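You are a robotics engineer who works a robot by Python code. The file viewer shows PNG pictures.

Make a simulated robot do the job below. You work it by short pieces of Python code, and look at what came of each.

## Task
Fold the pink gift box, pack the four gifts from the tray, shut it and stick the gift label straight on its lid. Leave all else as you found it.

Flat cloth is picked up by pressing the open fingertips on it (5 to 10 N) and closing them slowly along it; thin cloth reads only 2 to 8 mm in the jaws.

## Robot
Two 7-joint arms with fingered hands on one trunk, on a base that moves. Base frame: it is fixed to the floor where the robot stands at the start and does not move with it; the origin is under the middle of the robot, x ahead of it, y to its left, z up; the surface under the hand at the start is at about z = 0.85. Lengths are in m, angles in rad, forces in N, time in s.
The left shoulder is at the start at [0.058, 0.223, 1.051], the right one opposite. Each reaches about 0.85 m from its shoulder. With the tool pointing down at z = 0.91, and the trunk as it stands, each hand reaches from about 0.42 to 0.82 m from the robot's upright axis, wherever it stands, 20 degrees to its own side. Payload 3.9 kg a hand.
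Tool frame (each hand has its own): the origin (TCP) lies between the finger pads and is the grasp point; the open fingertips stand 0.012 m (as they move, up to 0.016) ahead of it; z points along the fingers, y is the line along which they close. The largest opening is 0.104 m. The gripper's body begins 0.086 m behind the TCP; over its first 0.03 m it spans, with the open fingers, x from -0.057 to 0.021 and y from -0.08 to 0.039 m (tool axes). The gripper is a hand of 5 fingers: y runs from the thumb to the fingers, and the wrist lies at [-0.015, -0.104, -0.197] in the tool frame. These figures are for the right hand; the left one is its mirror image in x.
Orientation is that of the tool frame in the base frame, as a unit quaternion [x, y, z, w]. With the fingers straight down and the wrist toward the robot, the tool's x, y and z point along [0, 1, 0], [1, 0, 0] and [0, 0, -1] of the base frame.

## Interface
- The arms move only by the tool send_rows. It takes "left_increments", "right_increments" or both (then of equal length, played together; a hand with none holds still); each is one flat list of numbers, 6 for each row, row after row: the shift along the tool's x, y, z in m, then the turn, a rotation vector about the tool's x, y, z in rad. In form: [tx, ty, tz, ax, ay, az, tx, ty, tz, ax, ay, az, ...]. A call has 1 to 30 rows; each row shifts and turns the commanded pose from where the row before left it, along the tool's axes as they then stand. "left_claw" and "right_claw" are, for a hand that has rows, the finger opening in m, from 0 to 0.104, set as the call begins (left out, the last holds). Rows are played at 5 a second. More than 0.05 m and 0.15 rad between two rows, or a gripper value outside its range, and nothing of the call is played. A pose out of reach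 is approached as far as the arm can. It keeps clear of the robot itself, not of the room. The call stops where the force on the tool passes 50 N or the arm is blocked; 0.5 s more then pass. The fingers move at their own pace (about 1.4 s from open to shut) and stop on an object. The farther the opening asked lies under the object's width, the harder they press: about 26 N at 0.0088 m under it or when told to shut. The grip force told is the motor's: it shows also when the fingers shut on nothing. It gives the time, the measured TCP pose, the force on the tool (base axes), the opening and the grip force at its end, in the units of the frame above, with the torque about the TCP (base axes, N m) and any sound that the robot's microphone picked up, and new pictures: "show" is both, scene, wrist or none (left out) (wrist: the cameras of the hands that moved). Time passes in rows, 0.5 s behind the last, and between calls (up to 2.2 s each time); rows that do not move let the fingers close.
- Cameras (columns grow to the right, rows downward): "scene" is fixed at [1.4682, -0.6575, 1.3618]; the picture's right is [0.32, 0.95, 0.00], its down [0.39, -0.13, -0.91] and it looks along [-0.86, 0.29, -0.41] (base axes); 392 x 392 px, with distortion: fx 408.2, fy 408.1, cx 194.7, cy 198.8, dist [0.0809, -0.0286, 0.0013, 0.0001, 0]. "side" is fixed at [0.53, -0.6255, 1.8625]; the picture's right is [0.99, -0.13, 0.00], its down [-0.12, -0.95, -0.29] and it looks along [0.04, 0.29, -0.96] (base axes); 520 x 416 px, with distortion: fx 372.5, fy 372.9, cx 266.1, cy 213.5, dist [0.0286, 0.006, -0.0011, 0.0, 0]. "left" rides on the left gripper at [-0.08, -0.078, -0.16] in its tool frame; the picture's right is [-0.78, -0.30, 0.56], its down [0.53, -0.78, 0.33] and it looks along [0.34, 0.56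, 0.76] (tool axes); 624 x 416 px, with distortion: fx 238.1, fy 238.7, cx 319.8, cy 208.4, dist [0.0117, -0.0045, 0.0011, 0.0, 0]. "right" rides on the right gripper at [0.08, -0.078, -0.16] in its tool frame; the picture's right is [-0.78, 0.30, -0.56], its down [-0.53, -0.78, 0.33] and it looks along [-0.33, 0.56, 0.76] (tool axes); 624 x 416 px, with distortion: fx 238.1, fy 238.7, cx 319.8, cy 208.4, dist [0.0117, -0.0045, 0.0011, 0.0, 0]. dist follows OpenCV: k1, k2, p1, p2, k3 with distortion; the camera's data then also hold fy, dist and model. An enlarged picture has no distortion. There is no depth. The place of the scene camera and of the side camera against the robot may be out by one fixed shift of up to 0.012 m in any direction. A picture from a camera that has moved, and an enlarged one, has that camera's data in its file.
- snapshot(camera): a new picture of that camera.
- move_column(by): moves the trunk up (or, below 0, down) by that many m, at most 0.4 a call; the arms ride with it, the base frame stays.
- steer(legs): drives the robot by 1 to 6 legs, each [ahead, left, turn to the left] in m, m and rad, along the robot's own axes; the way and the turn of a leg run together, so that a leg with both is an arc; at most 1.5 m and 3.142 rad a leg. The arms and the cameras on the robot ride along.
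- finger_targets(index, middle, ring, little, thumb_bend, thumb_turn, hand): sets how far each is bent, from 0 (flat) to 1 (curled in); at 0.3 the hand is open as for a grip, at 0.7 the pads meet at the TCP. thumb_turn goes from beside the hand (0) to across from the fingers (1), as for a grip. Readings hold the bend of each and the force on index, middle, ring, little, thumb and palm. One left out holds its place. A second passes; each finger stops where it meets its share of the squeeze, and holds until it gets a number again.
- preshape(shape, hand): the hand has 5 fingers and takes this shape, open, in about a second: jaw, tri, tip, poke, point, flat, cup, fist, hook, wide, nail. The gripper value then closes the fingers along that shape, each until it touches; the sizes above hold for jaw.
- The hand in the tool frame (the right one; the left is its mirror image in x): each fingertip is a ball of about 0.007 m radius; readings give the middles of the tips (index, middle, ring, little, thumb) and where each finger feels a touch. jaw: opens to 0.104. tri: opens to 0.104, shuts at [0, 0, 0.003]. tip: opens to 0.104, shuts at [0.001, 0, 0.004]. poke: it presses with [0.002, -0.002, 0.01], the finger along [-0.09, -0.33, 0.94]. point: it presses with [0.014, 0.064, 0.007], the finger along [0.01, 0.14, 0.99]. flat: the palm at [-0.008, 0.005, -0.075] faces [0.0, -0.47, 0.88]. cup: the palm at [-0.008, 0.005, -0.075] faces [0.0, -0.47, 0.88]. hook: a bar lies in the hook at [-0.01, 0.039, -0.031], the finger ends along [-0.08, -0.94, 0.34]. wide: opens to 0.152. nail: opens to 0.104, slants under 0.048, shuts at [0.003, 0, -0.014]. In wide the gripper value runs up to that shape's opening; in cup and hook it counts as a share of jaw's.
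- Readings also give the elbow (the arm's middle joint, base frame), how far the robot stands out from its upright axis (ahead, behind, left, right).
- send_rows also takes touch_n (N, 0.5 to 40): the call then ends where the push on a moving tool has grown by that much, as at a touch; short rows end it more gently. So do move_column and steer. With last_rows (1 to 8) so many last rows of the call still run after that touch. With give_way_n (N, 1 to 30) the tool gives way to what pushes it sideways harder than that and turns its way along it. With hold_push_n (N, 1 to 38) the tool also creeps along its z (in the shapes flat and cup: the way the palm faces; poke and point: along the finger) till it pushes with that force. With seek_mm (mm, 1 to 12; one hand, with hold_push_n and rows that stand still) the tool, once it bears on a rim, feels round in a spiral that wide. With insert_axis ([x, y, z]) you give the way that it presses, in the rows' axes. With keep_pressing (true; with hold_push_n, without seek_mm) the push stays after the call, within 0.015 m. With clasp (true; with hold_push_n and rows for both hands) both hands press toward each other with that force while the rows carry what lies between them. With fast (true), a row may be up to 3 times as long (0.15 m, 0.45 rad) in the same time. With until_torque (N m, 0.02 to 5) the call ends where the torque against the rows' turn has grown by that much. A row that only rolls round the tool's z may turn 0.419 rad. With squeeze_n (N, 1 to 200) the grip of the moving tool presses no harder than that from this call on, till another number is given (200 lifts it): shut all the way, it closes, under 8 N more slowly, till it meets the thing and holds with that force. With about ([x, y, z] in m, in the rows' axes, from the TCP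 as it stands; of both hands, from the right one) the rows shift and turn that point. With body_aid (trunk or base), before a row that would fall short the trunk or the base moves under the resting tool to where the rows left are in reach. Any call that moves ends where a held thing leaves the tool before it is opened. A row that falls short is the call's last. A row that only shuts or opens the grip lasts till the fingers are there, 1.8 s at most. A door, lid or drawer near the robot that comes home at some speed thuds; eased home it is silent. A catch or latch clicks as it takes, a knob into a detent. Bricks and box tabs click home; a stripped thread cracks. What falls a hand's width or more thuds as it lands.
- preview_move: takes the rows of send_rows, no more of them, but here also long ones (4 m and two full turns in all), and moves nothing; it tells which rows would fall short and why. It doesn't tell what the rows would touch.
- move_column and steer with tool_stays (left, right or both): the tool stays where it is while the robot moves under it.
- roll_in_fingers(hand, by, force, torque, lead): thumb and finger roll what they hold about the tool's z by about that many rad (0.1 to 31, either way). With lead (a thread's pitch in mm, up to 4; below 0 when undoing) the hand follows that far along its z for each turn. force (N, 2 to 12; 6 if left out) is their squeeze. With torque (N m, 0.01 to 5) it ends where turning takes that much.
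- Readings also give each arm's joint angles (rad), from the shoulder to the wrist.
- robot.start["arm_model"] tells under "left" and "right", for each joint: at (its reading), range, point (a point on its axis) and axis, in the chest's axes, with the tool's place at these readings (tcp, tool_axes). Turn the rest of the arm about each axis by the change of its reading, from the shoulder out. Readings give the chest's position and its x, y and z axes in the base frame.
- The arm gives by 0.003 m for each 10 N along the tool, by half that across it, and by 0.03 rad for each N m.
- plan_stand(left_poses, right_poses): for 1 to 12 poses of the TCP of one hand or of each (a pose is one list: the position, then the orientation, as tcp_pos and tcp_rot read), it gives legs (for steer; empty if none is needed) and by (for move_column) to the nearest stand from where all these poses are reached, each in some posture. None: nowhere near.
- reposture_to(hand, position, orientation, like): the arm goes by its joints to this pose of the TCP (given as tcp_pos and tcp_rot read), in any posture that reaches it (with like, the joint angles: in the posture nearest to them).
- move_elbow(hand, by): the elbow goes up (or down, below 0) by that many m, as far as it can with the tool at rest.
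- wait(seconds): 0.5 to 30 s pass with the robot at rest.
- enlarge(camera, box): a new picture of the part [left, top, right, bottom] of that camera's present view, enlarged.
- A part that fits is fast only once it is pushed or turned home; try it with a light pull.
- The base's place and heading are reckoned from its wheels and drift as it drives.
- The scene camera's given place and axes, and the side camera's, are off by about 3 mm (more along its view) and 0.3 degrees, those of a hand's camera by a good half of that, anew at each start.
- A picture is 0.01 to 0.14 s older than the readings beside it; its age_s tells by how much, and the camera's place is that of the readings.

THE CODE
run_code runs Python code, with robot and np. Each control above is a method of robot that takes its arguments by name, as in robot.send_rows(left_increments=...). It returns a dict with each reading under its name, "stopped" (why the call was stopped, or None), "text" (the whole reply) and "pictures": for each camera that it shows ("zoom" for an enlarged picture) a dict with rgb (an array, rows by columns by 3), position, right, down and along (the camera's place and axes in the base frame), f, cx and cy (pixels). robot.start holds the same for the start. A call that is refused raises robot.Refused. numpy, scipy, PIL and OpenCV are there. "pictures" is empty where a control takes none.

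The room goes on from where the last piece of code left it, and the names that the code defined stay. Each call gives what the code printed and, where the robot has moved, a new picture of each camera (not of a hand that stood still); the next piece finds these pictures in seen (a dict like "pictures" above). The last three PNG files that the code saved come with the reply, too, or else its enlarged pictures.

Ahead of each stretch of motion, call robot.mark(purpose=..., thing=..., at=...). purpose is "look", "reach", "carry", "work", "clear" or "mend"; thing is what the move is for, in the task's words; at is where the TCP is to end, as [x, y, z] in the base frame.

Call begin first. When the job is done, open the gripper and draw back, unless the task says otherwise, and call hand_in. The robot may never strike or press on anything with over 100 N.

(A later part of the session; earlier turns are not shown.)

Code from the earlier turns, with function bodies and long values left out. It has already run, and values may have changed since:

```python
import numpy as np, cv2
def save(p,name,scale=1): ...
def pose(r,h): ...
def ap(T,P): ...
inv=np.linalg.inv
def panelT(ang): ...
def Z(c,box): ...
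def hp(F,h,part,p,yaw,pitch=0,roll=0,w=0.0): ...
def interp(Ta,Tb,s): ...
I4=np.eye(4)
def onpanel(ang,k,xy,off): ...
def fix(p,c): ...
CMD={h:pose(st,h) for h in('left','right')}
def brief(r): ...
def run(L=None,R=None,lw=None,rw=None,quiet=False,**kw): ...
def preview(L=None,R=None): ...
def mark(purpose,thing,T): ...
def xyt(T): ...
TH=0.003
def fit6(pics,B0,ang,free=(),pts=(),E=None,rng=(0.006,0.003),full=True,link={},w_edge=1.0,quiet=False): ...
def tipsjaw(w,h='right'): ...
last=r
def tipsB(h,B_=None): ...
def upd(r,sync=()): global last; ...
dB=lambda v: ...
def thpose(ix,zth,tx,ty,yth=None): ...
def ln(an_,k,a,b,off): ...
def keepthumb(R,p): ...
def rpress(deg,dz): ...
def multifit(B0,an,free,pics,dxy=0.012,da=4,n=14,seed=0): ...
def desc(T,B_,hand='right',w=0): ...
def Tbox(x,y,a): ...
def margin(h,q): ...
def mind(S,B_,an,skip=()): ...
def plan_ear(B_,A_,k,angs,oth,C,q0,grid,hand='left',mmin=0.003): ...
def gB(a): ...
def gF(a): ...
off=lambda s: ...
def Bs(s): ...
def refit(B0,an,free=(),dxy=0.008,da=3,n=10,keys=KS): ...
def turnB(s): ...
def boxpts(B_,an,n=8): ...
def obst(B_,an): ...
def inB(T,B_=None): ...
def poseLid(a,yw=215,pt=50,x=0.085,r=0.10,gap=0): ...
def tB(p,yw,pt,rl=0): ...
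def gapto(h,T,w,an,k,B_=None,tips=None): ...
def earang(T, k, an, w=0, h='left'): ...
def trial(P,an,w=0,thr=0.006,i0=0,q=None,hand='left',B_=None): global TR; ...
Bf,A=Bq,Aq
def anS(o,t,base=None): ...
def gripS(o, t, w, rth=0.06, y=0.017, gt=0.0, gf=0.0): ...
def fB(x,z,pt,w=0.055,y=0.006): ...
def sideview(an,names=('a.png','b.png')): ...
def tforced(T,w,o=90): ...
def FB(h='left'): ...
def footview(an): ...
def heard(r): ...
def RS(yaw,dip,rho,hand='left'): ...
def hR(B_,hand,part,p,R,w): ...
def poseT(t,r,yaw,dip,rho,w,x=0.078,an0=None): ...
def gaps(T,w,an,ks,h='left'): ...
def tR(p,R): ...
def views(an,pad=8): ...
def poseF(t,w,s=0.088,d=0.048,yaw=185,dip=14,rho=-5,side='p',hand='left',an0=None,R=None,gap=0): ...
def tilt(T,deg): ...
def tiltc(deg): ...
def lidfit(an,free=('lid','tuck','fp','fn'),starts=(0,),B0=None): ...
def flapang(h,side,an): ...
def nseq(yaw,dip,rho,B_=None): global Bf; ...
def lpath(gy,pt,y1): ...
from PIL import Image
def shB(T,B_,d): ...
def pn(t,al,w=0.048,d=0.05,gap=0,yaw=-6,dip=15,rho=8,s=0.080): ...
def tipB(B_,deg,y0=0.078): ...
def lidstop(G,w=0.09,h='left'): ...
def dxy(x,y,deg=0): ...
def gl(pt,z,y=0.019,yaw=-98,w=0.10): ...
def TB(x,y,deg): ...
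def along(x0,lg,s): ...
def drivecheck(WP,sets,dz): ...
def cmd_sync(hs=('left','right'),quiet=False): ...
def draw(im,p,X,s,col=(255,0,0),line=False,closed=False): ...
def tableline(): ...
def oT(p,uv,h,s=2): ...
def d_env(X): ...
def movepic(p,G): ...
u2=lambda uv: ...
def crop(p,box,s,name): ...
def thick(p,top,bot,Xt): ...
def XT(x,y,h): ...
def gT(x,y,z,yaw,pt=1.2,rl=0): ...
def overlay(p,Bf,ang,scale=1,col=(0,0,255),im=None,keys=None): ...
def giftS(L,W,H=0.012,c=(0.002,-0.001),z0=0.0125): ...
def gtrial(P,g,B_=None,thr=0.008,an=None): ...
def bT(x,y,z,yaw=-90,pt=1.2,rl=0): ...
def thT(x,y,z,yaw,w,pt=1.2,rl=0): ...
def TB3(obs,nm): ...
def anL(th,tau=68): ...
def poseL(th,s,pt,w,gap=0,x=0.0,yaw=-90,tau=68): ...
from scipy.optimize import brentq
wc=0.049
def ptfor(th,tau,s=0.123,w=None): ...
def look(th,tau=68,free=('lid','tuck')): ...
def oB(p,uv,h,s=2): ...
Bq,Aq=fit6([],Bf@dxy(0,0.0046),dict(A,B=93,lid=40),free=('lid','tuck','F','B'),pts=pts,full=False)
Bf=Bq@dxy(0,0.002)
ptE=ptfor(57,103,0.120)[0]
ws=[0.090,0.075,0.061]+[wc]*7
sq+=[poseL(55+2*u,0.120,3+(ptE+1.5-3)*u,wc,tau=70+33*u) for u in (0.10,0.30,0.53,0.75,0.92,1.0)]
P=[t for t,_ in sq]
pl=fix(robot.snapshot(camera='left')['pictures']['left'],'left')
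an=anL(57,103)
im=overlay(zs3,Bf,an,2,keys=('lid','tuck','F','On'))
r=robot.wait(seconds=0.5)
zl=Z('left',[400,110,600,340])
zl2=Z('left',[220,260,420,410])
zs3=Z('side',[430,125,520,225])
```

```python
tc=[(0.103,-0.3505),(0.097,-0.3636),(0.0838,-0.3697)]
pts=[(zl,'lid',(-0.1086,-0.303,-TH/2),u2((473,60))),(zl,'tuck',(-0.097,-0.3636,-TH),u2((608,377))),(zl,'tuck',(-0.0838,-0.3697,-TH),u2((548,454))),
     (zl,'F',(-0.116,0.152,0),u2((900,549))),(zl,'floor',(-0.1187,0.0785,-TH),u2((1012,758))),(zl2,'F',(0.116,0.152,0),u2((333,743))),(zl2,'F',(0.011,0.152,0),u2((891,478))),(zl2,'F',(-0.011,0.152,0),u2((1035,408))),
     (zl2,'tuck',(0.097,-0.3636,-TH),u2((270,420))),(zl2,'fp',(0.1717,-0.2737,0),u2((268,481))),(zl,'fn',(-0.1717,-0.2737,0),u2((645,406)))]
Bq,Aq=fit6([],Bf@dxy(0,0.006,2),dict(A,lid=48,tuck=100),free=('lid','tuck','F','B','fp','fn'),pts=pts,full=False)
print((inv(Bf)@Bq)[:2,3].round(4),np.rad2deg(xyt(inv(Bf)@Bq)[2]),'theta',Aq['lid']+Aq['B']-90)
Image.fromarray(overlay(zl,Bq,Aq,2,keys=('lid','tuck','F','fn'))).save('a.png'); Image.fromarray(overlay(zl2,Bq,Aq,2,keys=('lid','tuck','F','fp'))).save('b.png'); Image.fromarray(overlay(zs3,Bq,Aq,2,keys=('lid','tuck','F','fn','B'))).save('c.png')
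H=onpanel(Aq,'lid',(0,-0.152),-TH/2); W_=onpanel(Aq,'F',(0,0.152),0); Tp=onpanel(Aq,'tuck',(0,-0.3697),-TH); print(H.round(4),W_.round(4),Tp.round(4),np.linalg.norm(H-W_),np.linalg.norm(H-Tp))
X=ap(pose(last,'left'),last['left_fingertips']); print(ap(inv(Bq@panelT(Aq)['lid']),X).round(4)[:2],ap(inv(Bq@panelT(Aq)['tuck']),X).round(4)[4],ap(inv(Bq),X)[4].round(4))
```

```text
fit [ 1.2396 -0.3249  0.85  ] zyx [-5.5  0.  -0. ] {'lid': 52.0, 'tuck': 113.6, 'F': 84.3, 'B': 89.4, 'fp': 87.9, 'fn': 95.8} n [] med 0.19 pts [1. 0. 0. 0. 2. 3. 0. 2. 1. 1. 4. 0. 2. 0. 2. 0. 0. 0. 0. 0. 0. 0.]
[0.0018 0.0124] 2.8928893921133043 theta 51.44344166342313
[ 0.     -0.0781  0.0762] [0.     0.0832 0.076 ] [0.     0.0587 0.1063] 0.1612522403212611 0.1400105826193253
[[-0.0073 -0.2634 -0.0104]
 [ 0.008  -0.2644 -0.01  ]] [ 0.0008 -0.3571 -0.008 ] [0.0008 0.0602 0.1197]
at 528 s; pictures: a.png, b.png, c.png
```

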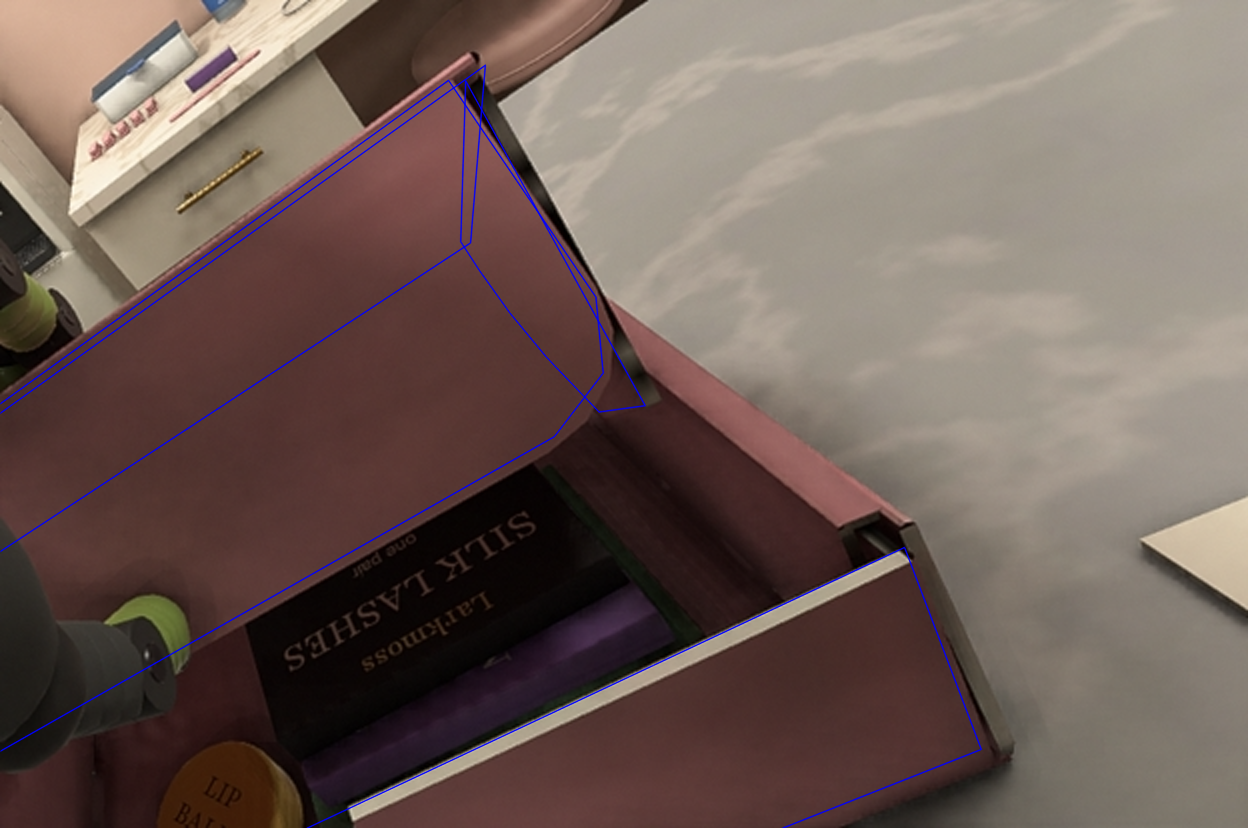

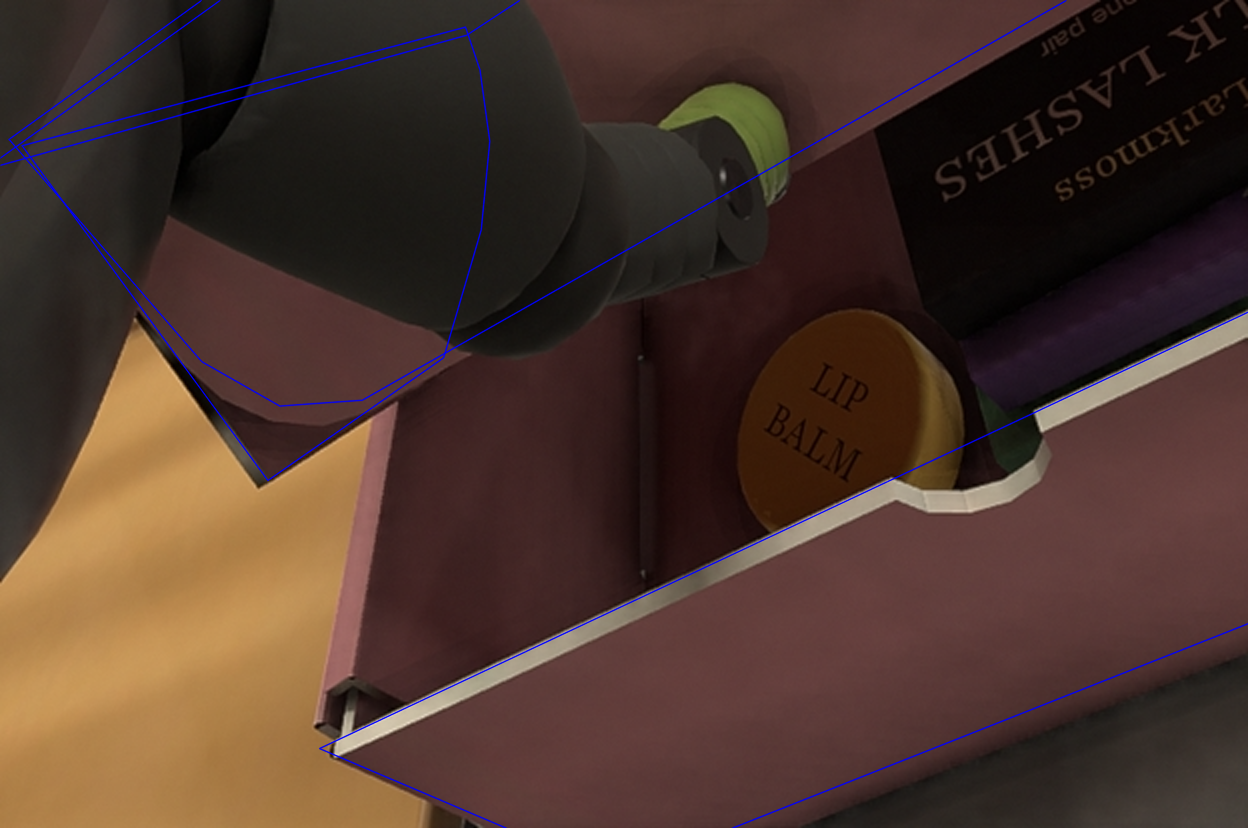

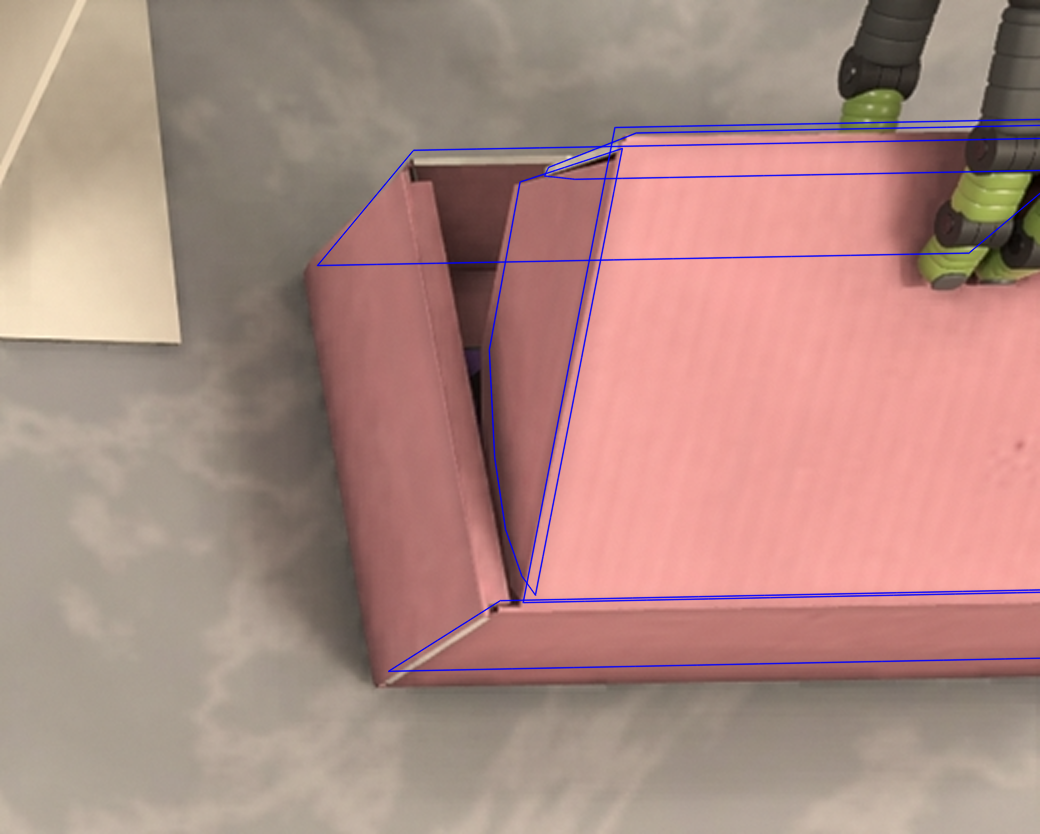

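```python
Bf=Bq; A.update(B=90,F=84.5,fp=88,fn=96); cmd_sync(('left',))
tipM=np.array(last['left_fingertips'][1]); print(inB(pose(last,'left')))
def poseM(th,s,pt,tip,yaw=-92,x=0.008,dep=0):
    an=anL(th); return hp(Bf,'left',tip,onpanel(an,'lid',(x,-0.152-s),-TH-0.007+dep),yaw,pt,0)
tips=np.array(last['left_fingertips'])
P=[poseM(th,0.1125,pt,tipM) for th,pt in ((54.5,34.5),(59,37.5),(63.5,40),(67.5,42),(70,42.5))]
for T,th in zip(P,(54.5,59,63.5,67.5,70)):
    X=ap(inv(Bf),ap(T,tips[4])); 
    f=lambda tau: -ap(inv(Bf@panelT(anL(th,tau))['tuck']),ap(T,tips[4]))[2]-0.008
    tau=brentq(f,60,140); print(th,round(tau),X.round(4),onpanel(anL(th,tau),'tuck',(0,-0.3697),-TH)[1:].round(4),gapto('left',T,None,A,'F',tips=tips))
q=trial(P,dict(A,lid=-30),w=0.055,thr=-1); rp=preview(L=P)
if 'every row' in rp['text']:
    mark('work','gift box lid (tuck in)',P[-1])
    r=run(L=P); print(r['left_fingertips'],r.get('left_touch'))
    zl=Z('left',[220,130,600,400]); save(zl,'a.png',2); save(Z('side',[430,125,520,225]),'b.png',2)
```

```text
left cmd-meas [ 0.7 -0.7 -0.9] 0.36 deg
([-0.0003, 0.04, 0.1362], 'yaw -93', 'pitch 32')
54.5 113 [-0.0003  0.0635  0.113 ] [0.0614 0.0991] (np.float64(0.03486810153909746), 'thumbTip')
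59 112 [-0.0004  0.0669  0.1032] [0.0643 0.0884] (np.float64(0.024644939251125), 'thumbTip')
63.5 110 [-0.0004  0.07    0.0936] [0.0668 0.0775] (np.float64(0.01488371304354475), 'thumbTip')
67.5 108 [-0.0005  0.0724  0.0849] [0.0687 0.0676] (np.float64(0.006892567073832271), 'thumbTip')
70 106 [-0.0005  0.0742  0.0801] [0.0703 0.0614] (np.float64(0.0026167565055153596), 'thumbTip')
q4max 1.74 []
every row is in reach
t 529.9 stopped=None
 l p[ 1.2436 -0.267   0.9502] err 1.0mm/0.3deg F[1.0, 0.3, 1.4] w0.0546 g5.0 ff[0.9, 2.0, 0.1, 0.0, 2.3, 0.1] q[ 1.7 -0.  -1.9  1.8  0.3 -1.8  2. ]
 r p[ 1.0097 -0.1161  1.172 ] err 1.5mm/0.2deg F[-0.6, 0.8, 0.4] w0.0574 g0.0 ff[0.1, 0.0, 0.0, 0.0, 0.1, 0.0] q[ 0.1  0.4  0.5  2.4  0.5 -0.3  0.8]
   >> left joints allow a turn about the tool's z of: [1.92, -1.047]
[[-0.0048, 0.0392, 0.0047], [0.0102, 0.0385, 0.0044], [0.0276, 0.0439, -0.0001], [0.0424, 0.0357, -0.0123], [-0.0014, -0.0262, 0.0035]] [[-0.0053, 0.034, 0.007], [0.012, 0.0329, 0.0061], None, None, [-0.0001, -0.0225, 0.0072]]
at 530 s; pictures: scene, left, side, a.png, b.png
```

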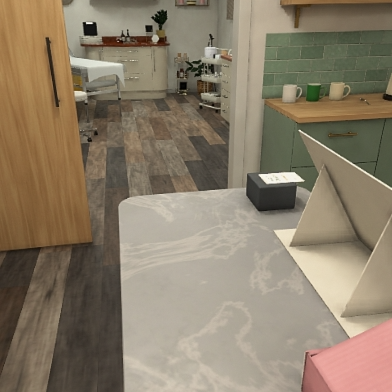

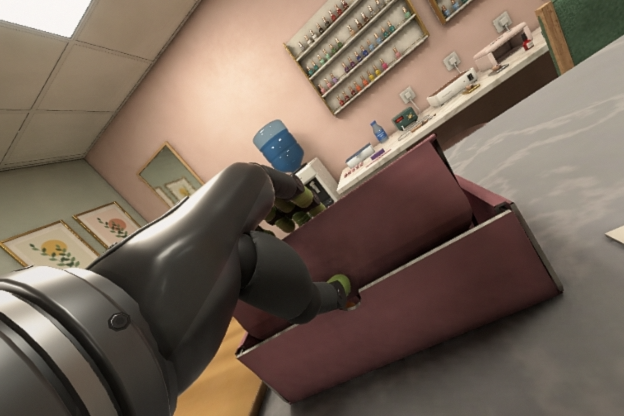

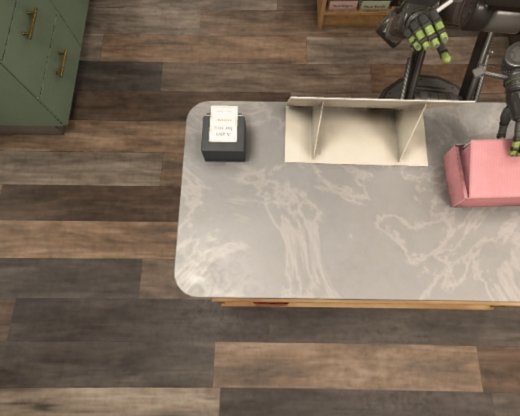

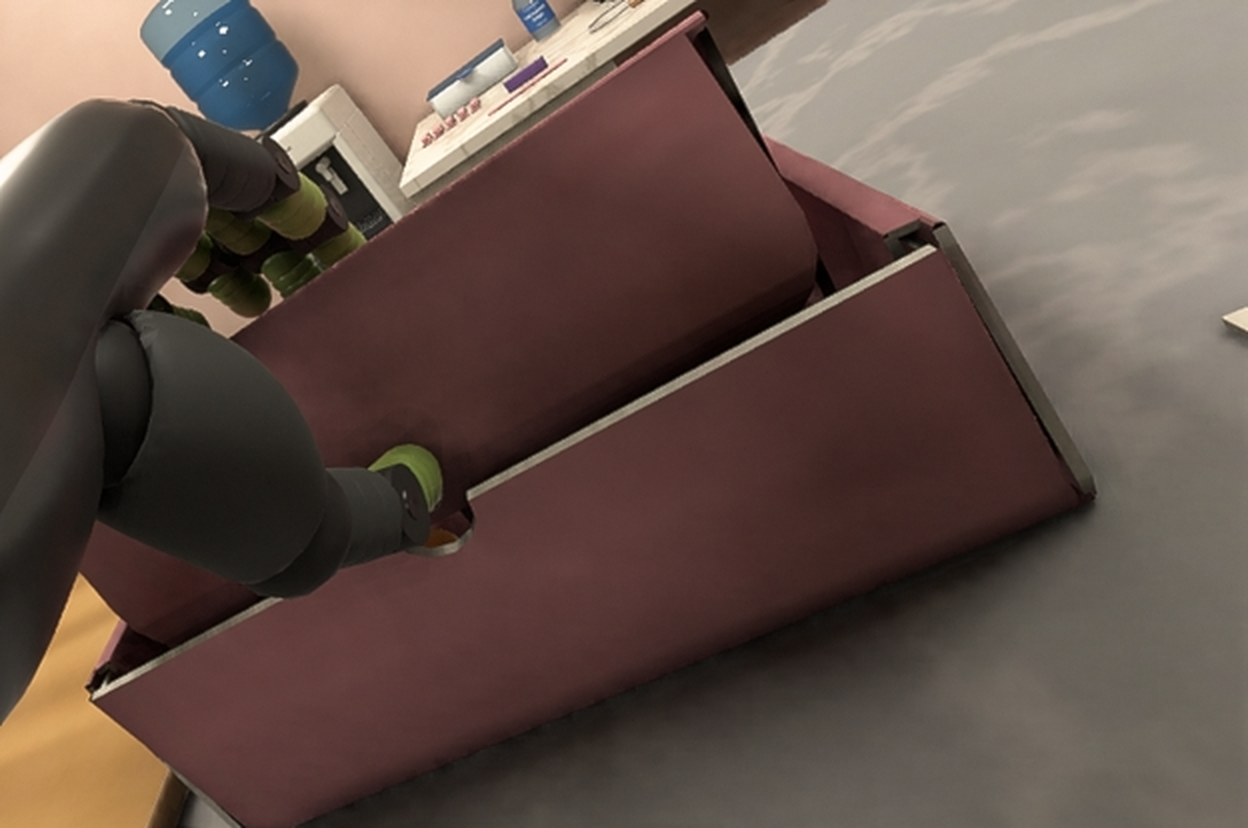

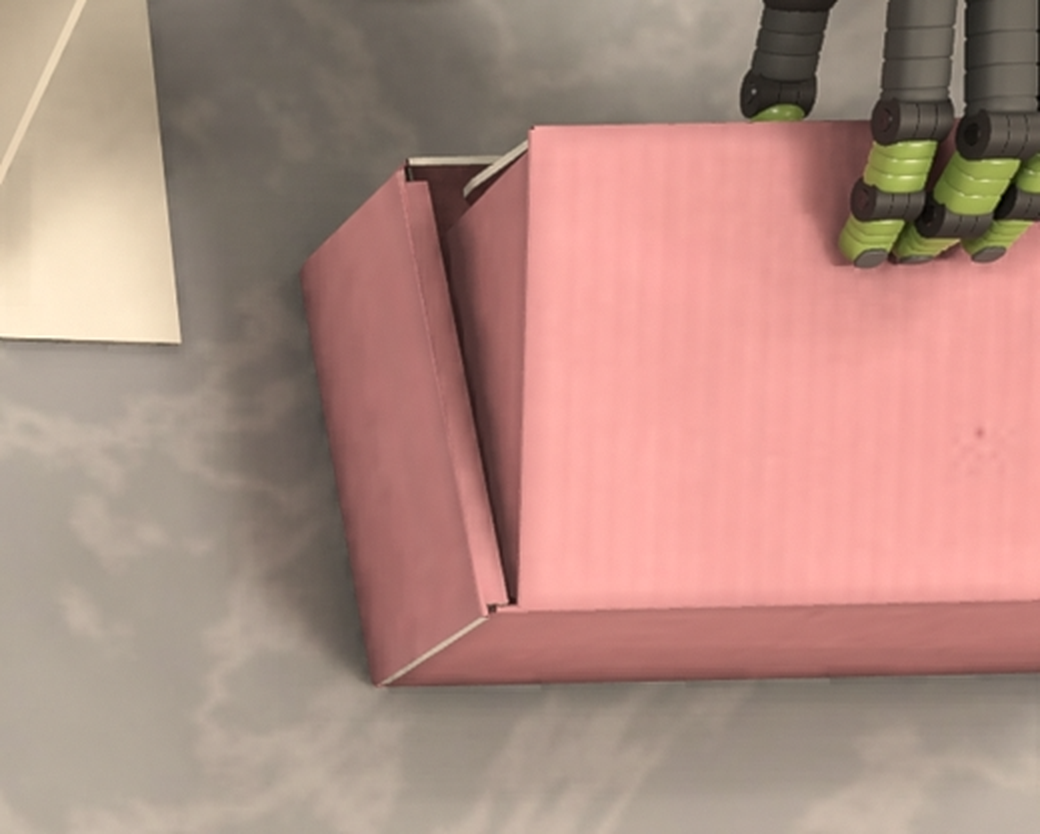

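```python
cmd_sync(('left',),quiet=True)
tipN=tipsjaw(0.060,'left')[1]
sch=((70.3,35),(71.8,27.5),(75,20),(79,13),(83,6.5),(86.5,1),(89,-3),(90.5,-4))
P=[poseM(th,0.1125-0.003*i/7,pt,tipN) for i,(th,pt) in enumerate(sch)]
for T,(th,pt) in zip(P,sch): print(th,gaps(T,0.06,anL(th,95),('F','lid','tuck')),ap(inv(Bf),ap(T,tipsjaw(0.06,'left')[4])).round(4))
rp=preview(L=P)
if 'every row' in rp['text']:
    mark('work','gift box lid (press shut)',P[-1])
    r=run(L=P,lw=0.060); print(tipsB('left').round(4),r.get('left_touch'))
    zl=Z('left',[220,130,600,400]); save(zl,'a.png',2); save(Z('side',[430,125,520,225]),'b.png',2)
```

```text
70.3 {'F': 'thumbTip -2', 'lid': 'middleTip 0', 'tuck': 'thumbTip 2'} [-0.0008  0.0884  0.0804]
71.8 {'F': 'thumbTip 6', 'lid': 'middleTip 0', 'tuck': 'thumbTip 10'} [-0.0006  0.0941  0.086 ]
75 {'F': 'thumbTip 12', 'lid': 'middleTip -0', 'tuck': 'thumbTip 17'} [-0.0005  0.0997  0.0891]
79 {'F': 'thumbTip 16', 'lid': 'middleTip -0', 'tuck': 'thumbTip 22'} [-0.0004  0.104   0.0904]
83 {'F': 'thumbTip 19', 'lid': 'middleTip -0', 'tuck': 'thumbTip 25'} [-0.0004  0.1067  0.0912]
86.5 {'F': 'thumbTip 20', 'lid': 'middleTip -0', 'tuck': 'thumbTip 26'} [-0.0004  0.1077  0.0917]
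89 {'F': 'thumbTip 20', 'lid': 'middleTip -0', 'tuck': 'thumbTip 27'} [-0.0004  0.1077  0.0921]
90.5 {'F': 'thumbTip 19', 'lid': 'middleTip 0', 'tuck': 'thumbTip 28'} [-0.0004  0.1074  0.0905]
every row is in reach
t 532.0 stopped=None
 l p[ 1.2441 -0.256   0.9404] err 0.9mm/0.2deg F[-0.4, 0.1, 2.4] w0.0552 g0.2 ff[1.9, 0.0, 0.0, 0.0, 0.0, 0.1] q[ 1.6  0.  -1.5  1.5  1.  -1.6  1.5]
 r p[ 1.0096 -0.1166  1.1719] err 1.2mm/0.2deg F[0.3, 0.3, 0.0] w0.0574 g0.0 ff[0.0, 0.1, 0.0, 0.0, 0.1, 0.0] q[ 0.1  0.4  0.5  2.4  0.5 -0.3  0.8]
   >> left joints allow a turn about the tool's z of: [2.443, -1.222]
[[-0.0082  0.0329  0.0833]
 [ 0.0068  0.0307  0.0833]
 [ 0.0249  0.0306  0.0871]
 [ 0.0392  0.0282  0.1   ]
 [-0.0027  0.0984  0.0893]] [[-0.0091, 0.0396, 0.012], None, None, None, None]
at 532 s; pictures: scene, left, side, a.png, b.png
```

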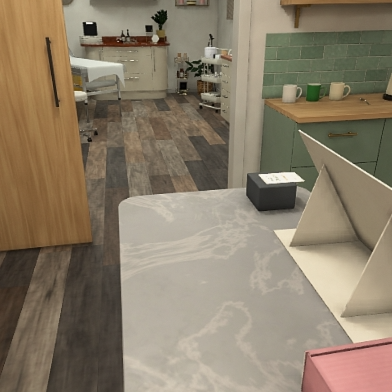

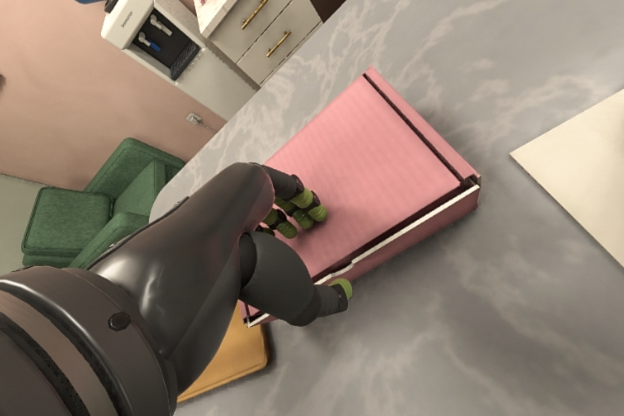

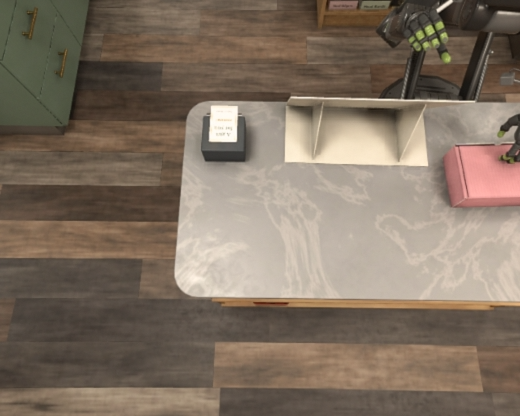

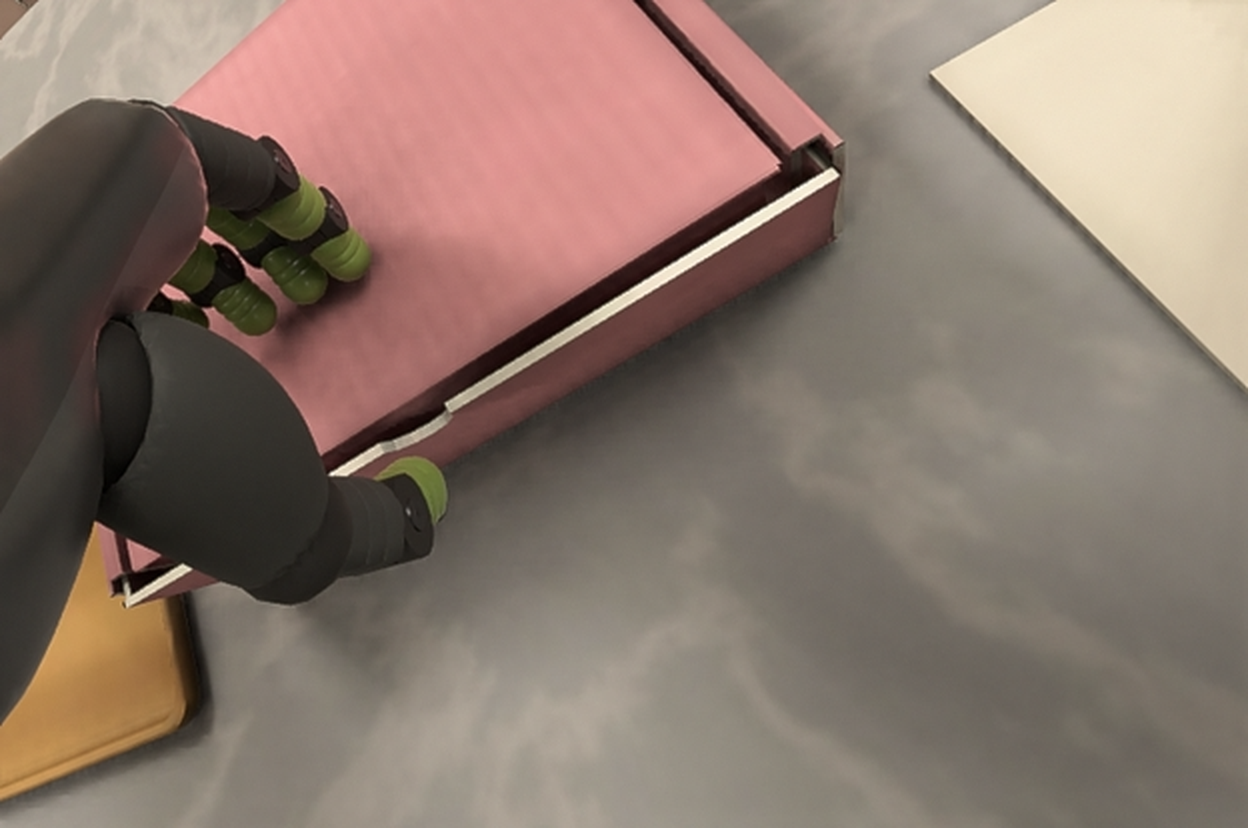

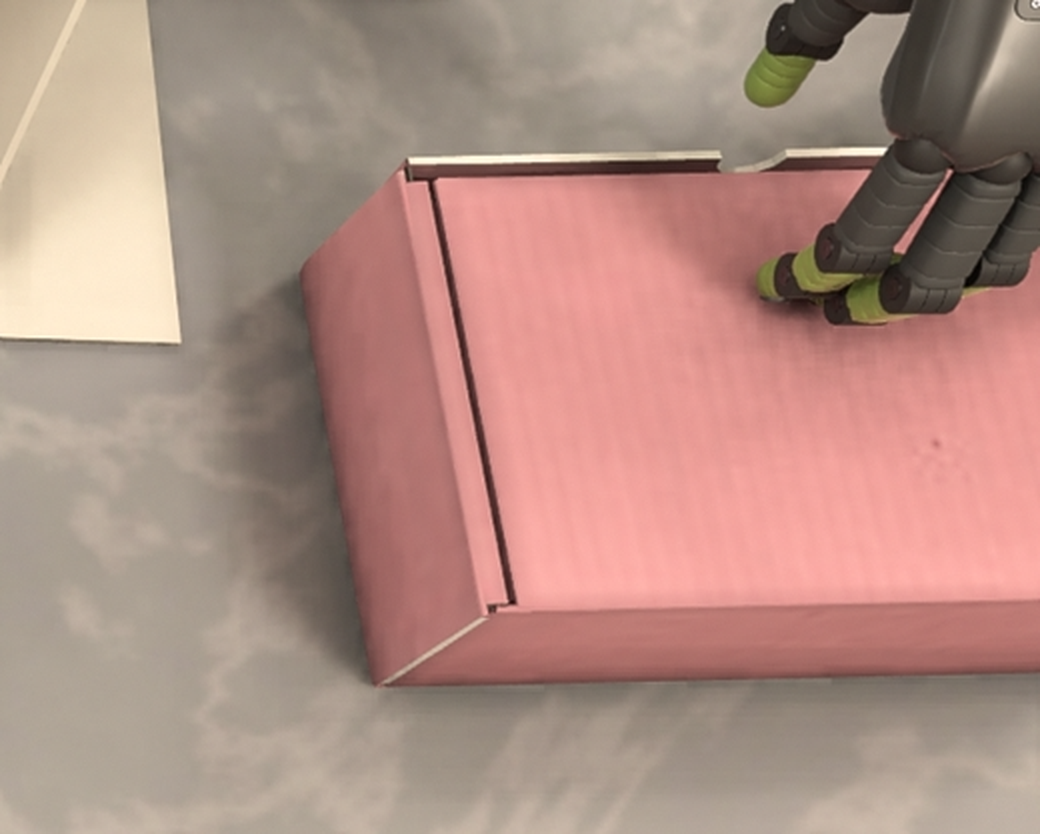

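```python
T0=CMD['left']
r=run(L=[shB(T0,I4,[0,0,-z_]) for z_ in (0.002,0.004,0.006,0.008,0.010)],touch_n=5); print(tipsB('left').round(4),r.get('left_touch')); print(heard(r))
save(Z('side',[430,125,520,225]),'b.png',2); save(Z('left',[220,50,600,350]),'a.png',2)
```

```text
t 533.5 stopped=stopped in row 5 (left hand): the force on the tool changed by as much as was asked; the commanded pose now lies on the row's line, as far along as the tool got
 l p[ 1.2448 -0.2566  0.9378] err 7.5mm/0.6deg F[0.4, -1.5, 2.6] w0.0563 g0.1 ff[2.9, 0.0, 0.0, 0.1, 0.1, 0.0] q[ 1.6  0.  -1.5  1.5  1.  -1.6  1.5]
 r p[ 1.0097 -0.1162  1.1719] err 1.4mm/0.4deg F[0.1, 0.0, 0.3] w0.0574 g0.2 ff[0.0, 0.0, 0.0, 0.0, 0.0, 0.0] q[ 0.1  0.4  0.5  2.4  0.5 -0.3  0.8]
   >> left joints allow a turn about the tool's z of: [2.443, -1.222]
   >> stopped in row 5 (left hand): the force on the tool changed by as much as was asked; the commanded pose now lies on the row's line, as far along as the tool got
[[-0.0093  0.0341  0.0803]
 [ 0.0087  0.032   0.0815]
 [ 0.0256  0.0312  0.0851]
 [ 0.0401  0.0278  0.0978]
 [-0.002   0.0979  0.0864]] [[-0.01, 0.0384, 0.0127], None, None, None, None]
HEARD []
[]
at 533 s; pictures: scene, left, side, b.png, a.png
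```

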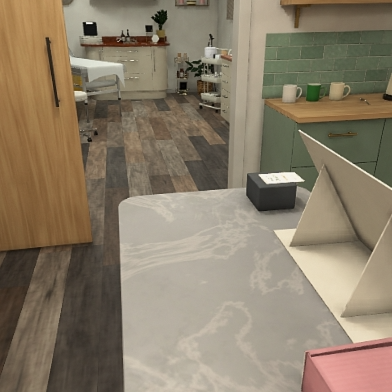

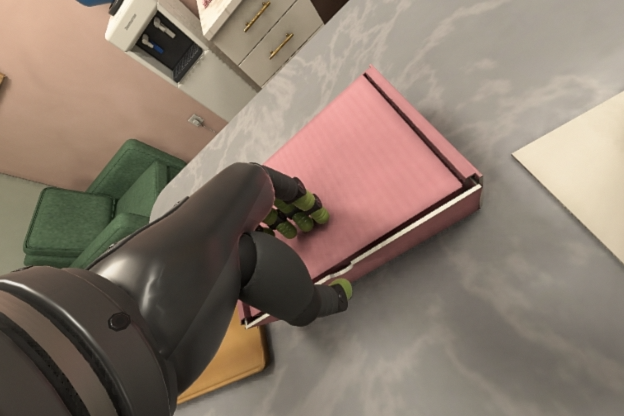

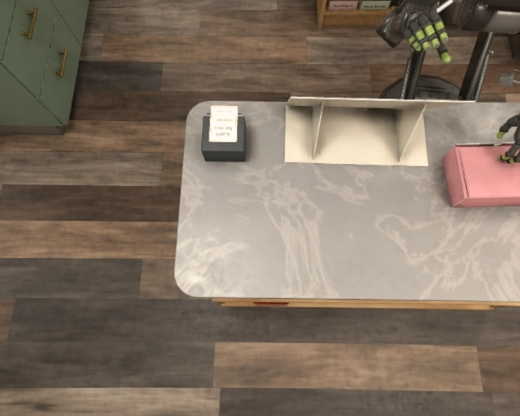

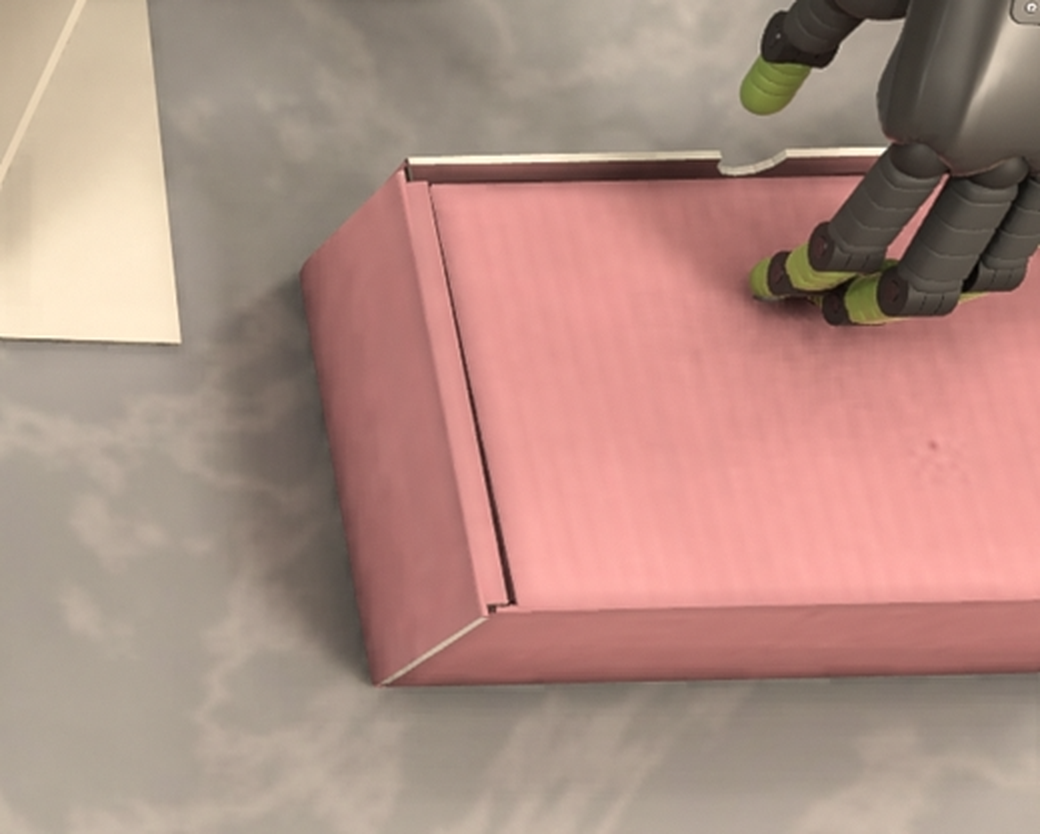

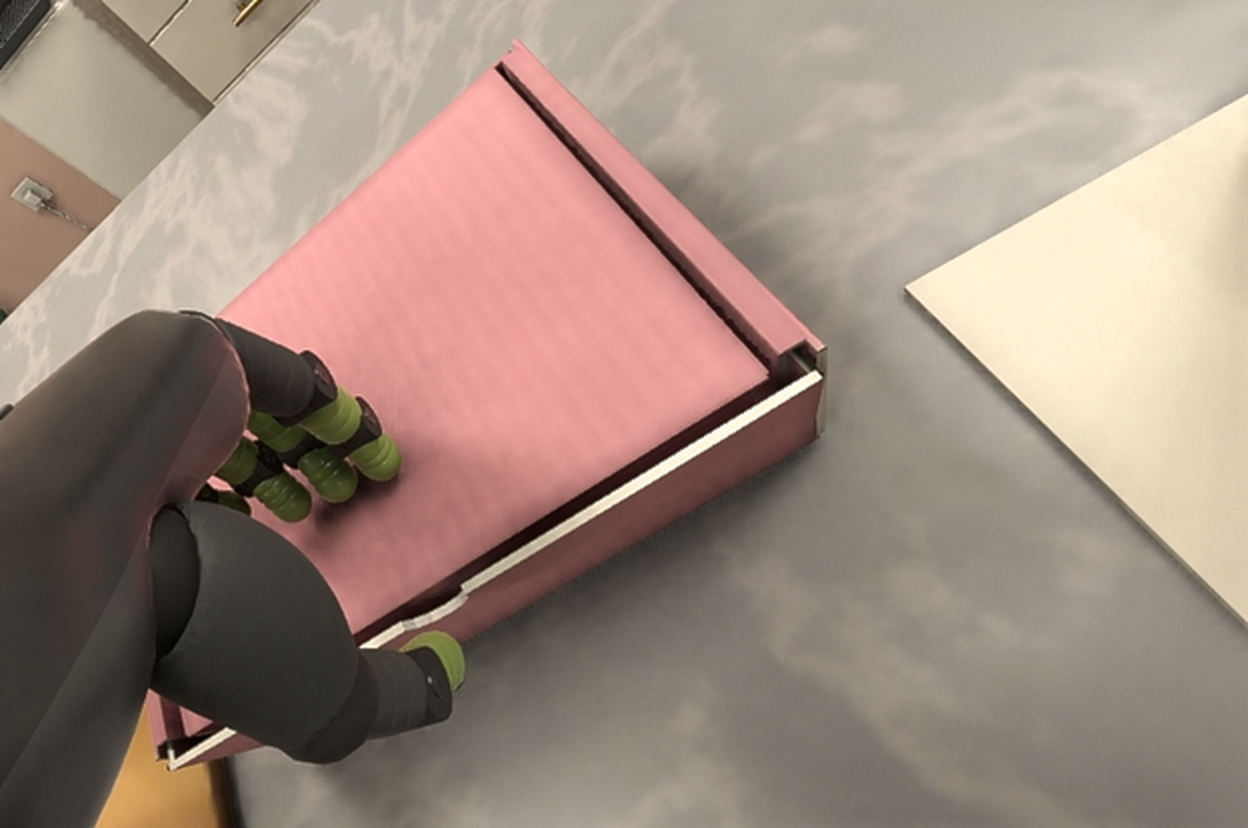

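```python
print(last['text'])
cmd_sync()
p1=Z('side',[430,125,520,225]); save(p1,'a.png',1)
p2=fix(robot.snapshot(camera='side')['pictures']['side'],'side'); save(p2,'b.png',2)
p3=fix(robot.snapshot(camera='scene')['pictures']['scene'],'scene'); save(p3,'c.png',2)
```

```text
t: 533.5
left_tcp_pos: [1.2448, -0.2566, 0.9378]
left_tcp_rot: [0.998, -0.063, 0.002, -0.03]
left_contact_force: [0.4, -1.5, 2.6]
left_wrist_torque: [-0.08, 0.02, 0.04]
left_grip_width: 0.0563
left_grasp_force: 0.1
left_shape: jaw
left_bend: [0.47, 0.47, 0.47, 0.48, 0.53, 1.0]
left_finger forces: [2.9, 0.0, 0.0, 0.1, 0.1, 0.0]
left_fingertips: [[-0.0068, 0.035, 0.0054], [0.0112, 0.0365, 0.0041], [0.0281, 0.0366, 0.0005], [0.0427, 0.0388, -0.0123], [-0.0014, -0.0292, 0.0032]]
left_touch: [[-0.01, 0.0384, 0.0127], -, -, -, -]
left_joint angles: [1.634, 0.045, -1.517, 1.477, 0.967, -1.602, 1.527]
left_elbow: [1.5726, -0.1784, 1.1233]
right_tcp_pos: [1.0097, -0.1162, 1.1719]
right_tcp_rot: [0.65, -0.157, 0.255, 0.698]
right_contact_force: [0.1, 0.0, 0.3]
right_wrist_torque: [-0.01, 0.03, -0.02]
right_grip_width: 0.0574
right_grasp_force: 0.2
right_shape: jaw
right_bend: [0.48, 0.48, 0.48, 0.48, 0.47, 1.0]
right_finger forces: [0.0, 0.0, 0.0, 0.0, 0.0, 0.0]
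right_fingertips: [[0.0057, 0.0355, 0.003], [-0.0108, 0.0354, 0.0036], [-0.0282, 0.036, -0.0004], [-0.0434, 0.0381, -0.012], [0.0001, -0.0365, 0.0028]]
right_joint angles: [0.082, 0.372, 0.466, 2.389, 0.497, -0.298, 0.787]
right_elbow: [1.1011, 0.2605, 0.8276]
left joints allow a turn about the tool's z of: [2.443, -1.222]
trunk travel left (down, up): [-0.248, 0.144]
robot x, y, heading: [1.4516, 0.2193, -1.822]
stands out: [0.586, 0.395, 0.282, 0.435]
chest position: [1.4521, 0.2307, 1.1318]
chest axes: [[-0.2458, -0.9663, -0.0762], [0.9691, -0.2466, 0.0014], [-0.0201, -0.0735, 0.9971]]
stopped in row 5 (left hand): the force on the tool changed by as much as was asked; the commanded pose now lies on the row's line, as far along as the tool got
left cmd-meas [-0.3  1.  -0.4] 0.65 deg
right cmd-meas [ 0.3 -0.6  0.8] 0.21 deg
at 533 s; pictures: scene, side, a.png, b.png, c.png
```

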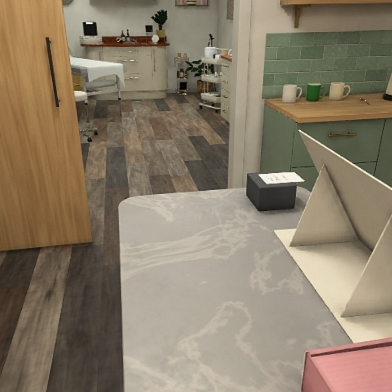

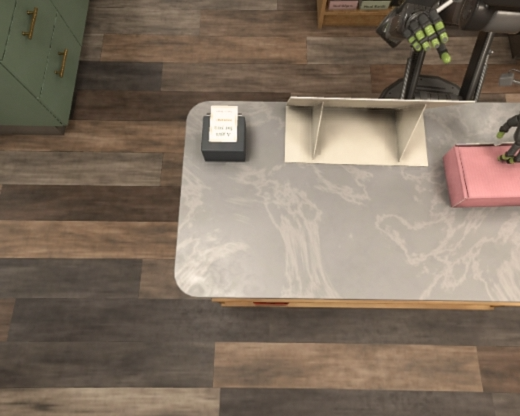

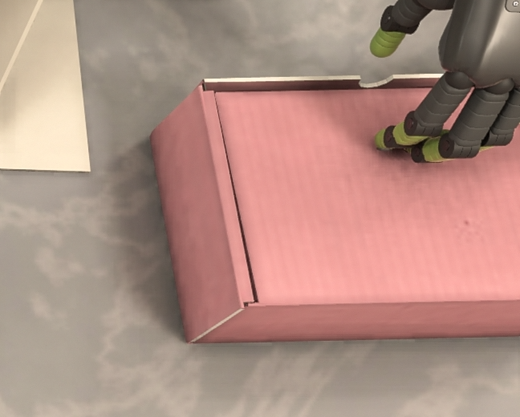

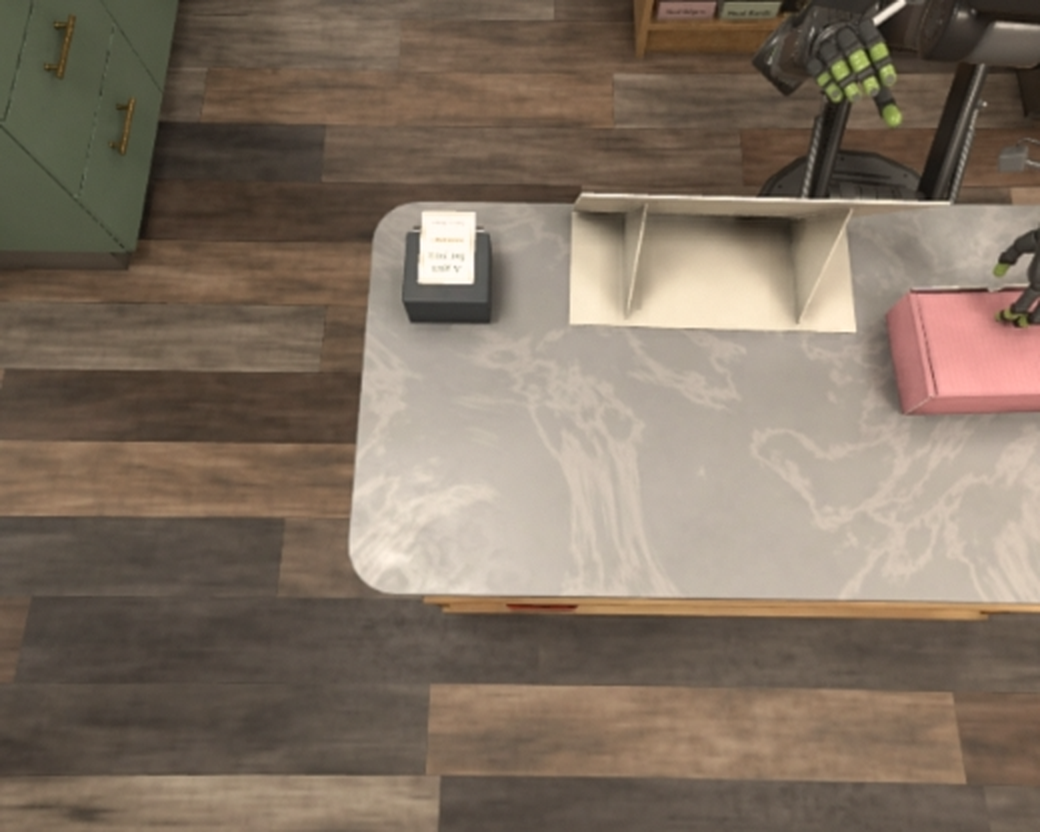

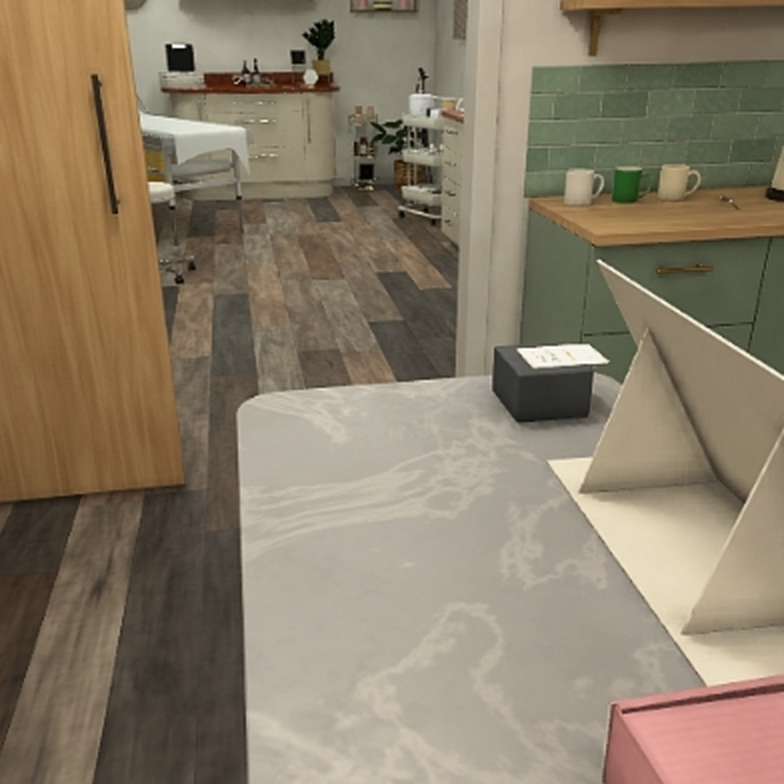

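```python
T0=CMD['left'].copy(); T1=shB(T0,Bf,[0,0.005,0.05])
mark('clear','gift box lid',T1)
P=[interp(T0,T1,s) for s in (0.06,0.16,0.35,0.65,1.0)]
r=run(L=P,lw=0.065)
p1=Z('side',[430,125,520,225]); save(p1,'a.png',1)
p2=fix(robot.snapshot(camera='left')['pictures']['left'],'left'); save(p2,'b.png',2)
p3=Z('scene',[290,320,392,392]); save(p3,'c.png',1)
```

```text
t 535.2 stopped=None
 l p[ 1.2442 -0.2493  0.9877] err 1.5mm/0.4deg F[-0.7, -1.1, 0.2] w0.0640 g0.1 ff[0.0, 0.0, 0.1, 0.0, 0.0, 0.0] q[ 1.7  0.  -1.4  1.5  1.  -1.7  1.5]
 r p[ 1.0096 -0.1167  1.1718] err 0.9mm/0.2deg F[-0.4, 1.0, -1.1] w0.0574 g0.1 ff[0.0, 0.1, 0.0, 0.0, 0.0, 0.0] q[ 0.1  0.4  0.5  2.4  0.5 -0.3  0.8]
   >> left joints allow a turn about the tool's z of: [2.443, -1.047]
at 535 s; pictures: scene, left, side, a.png, b.png, c.png
```

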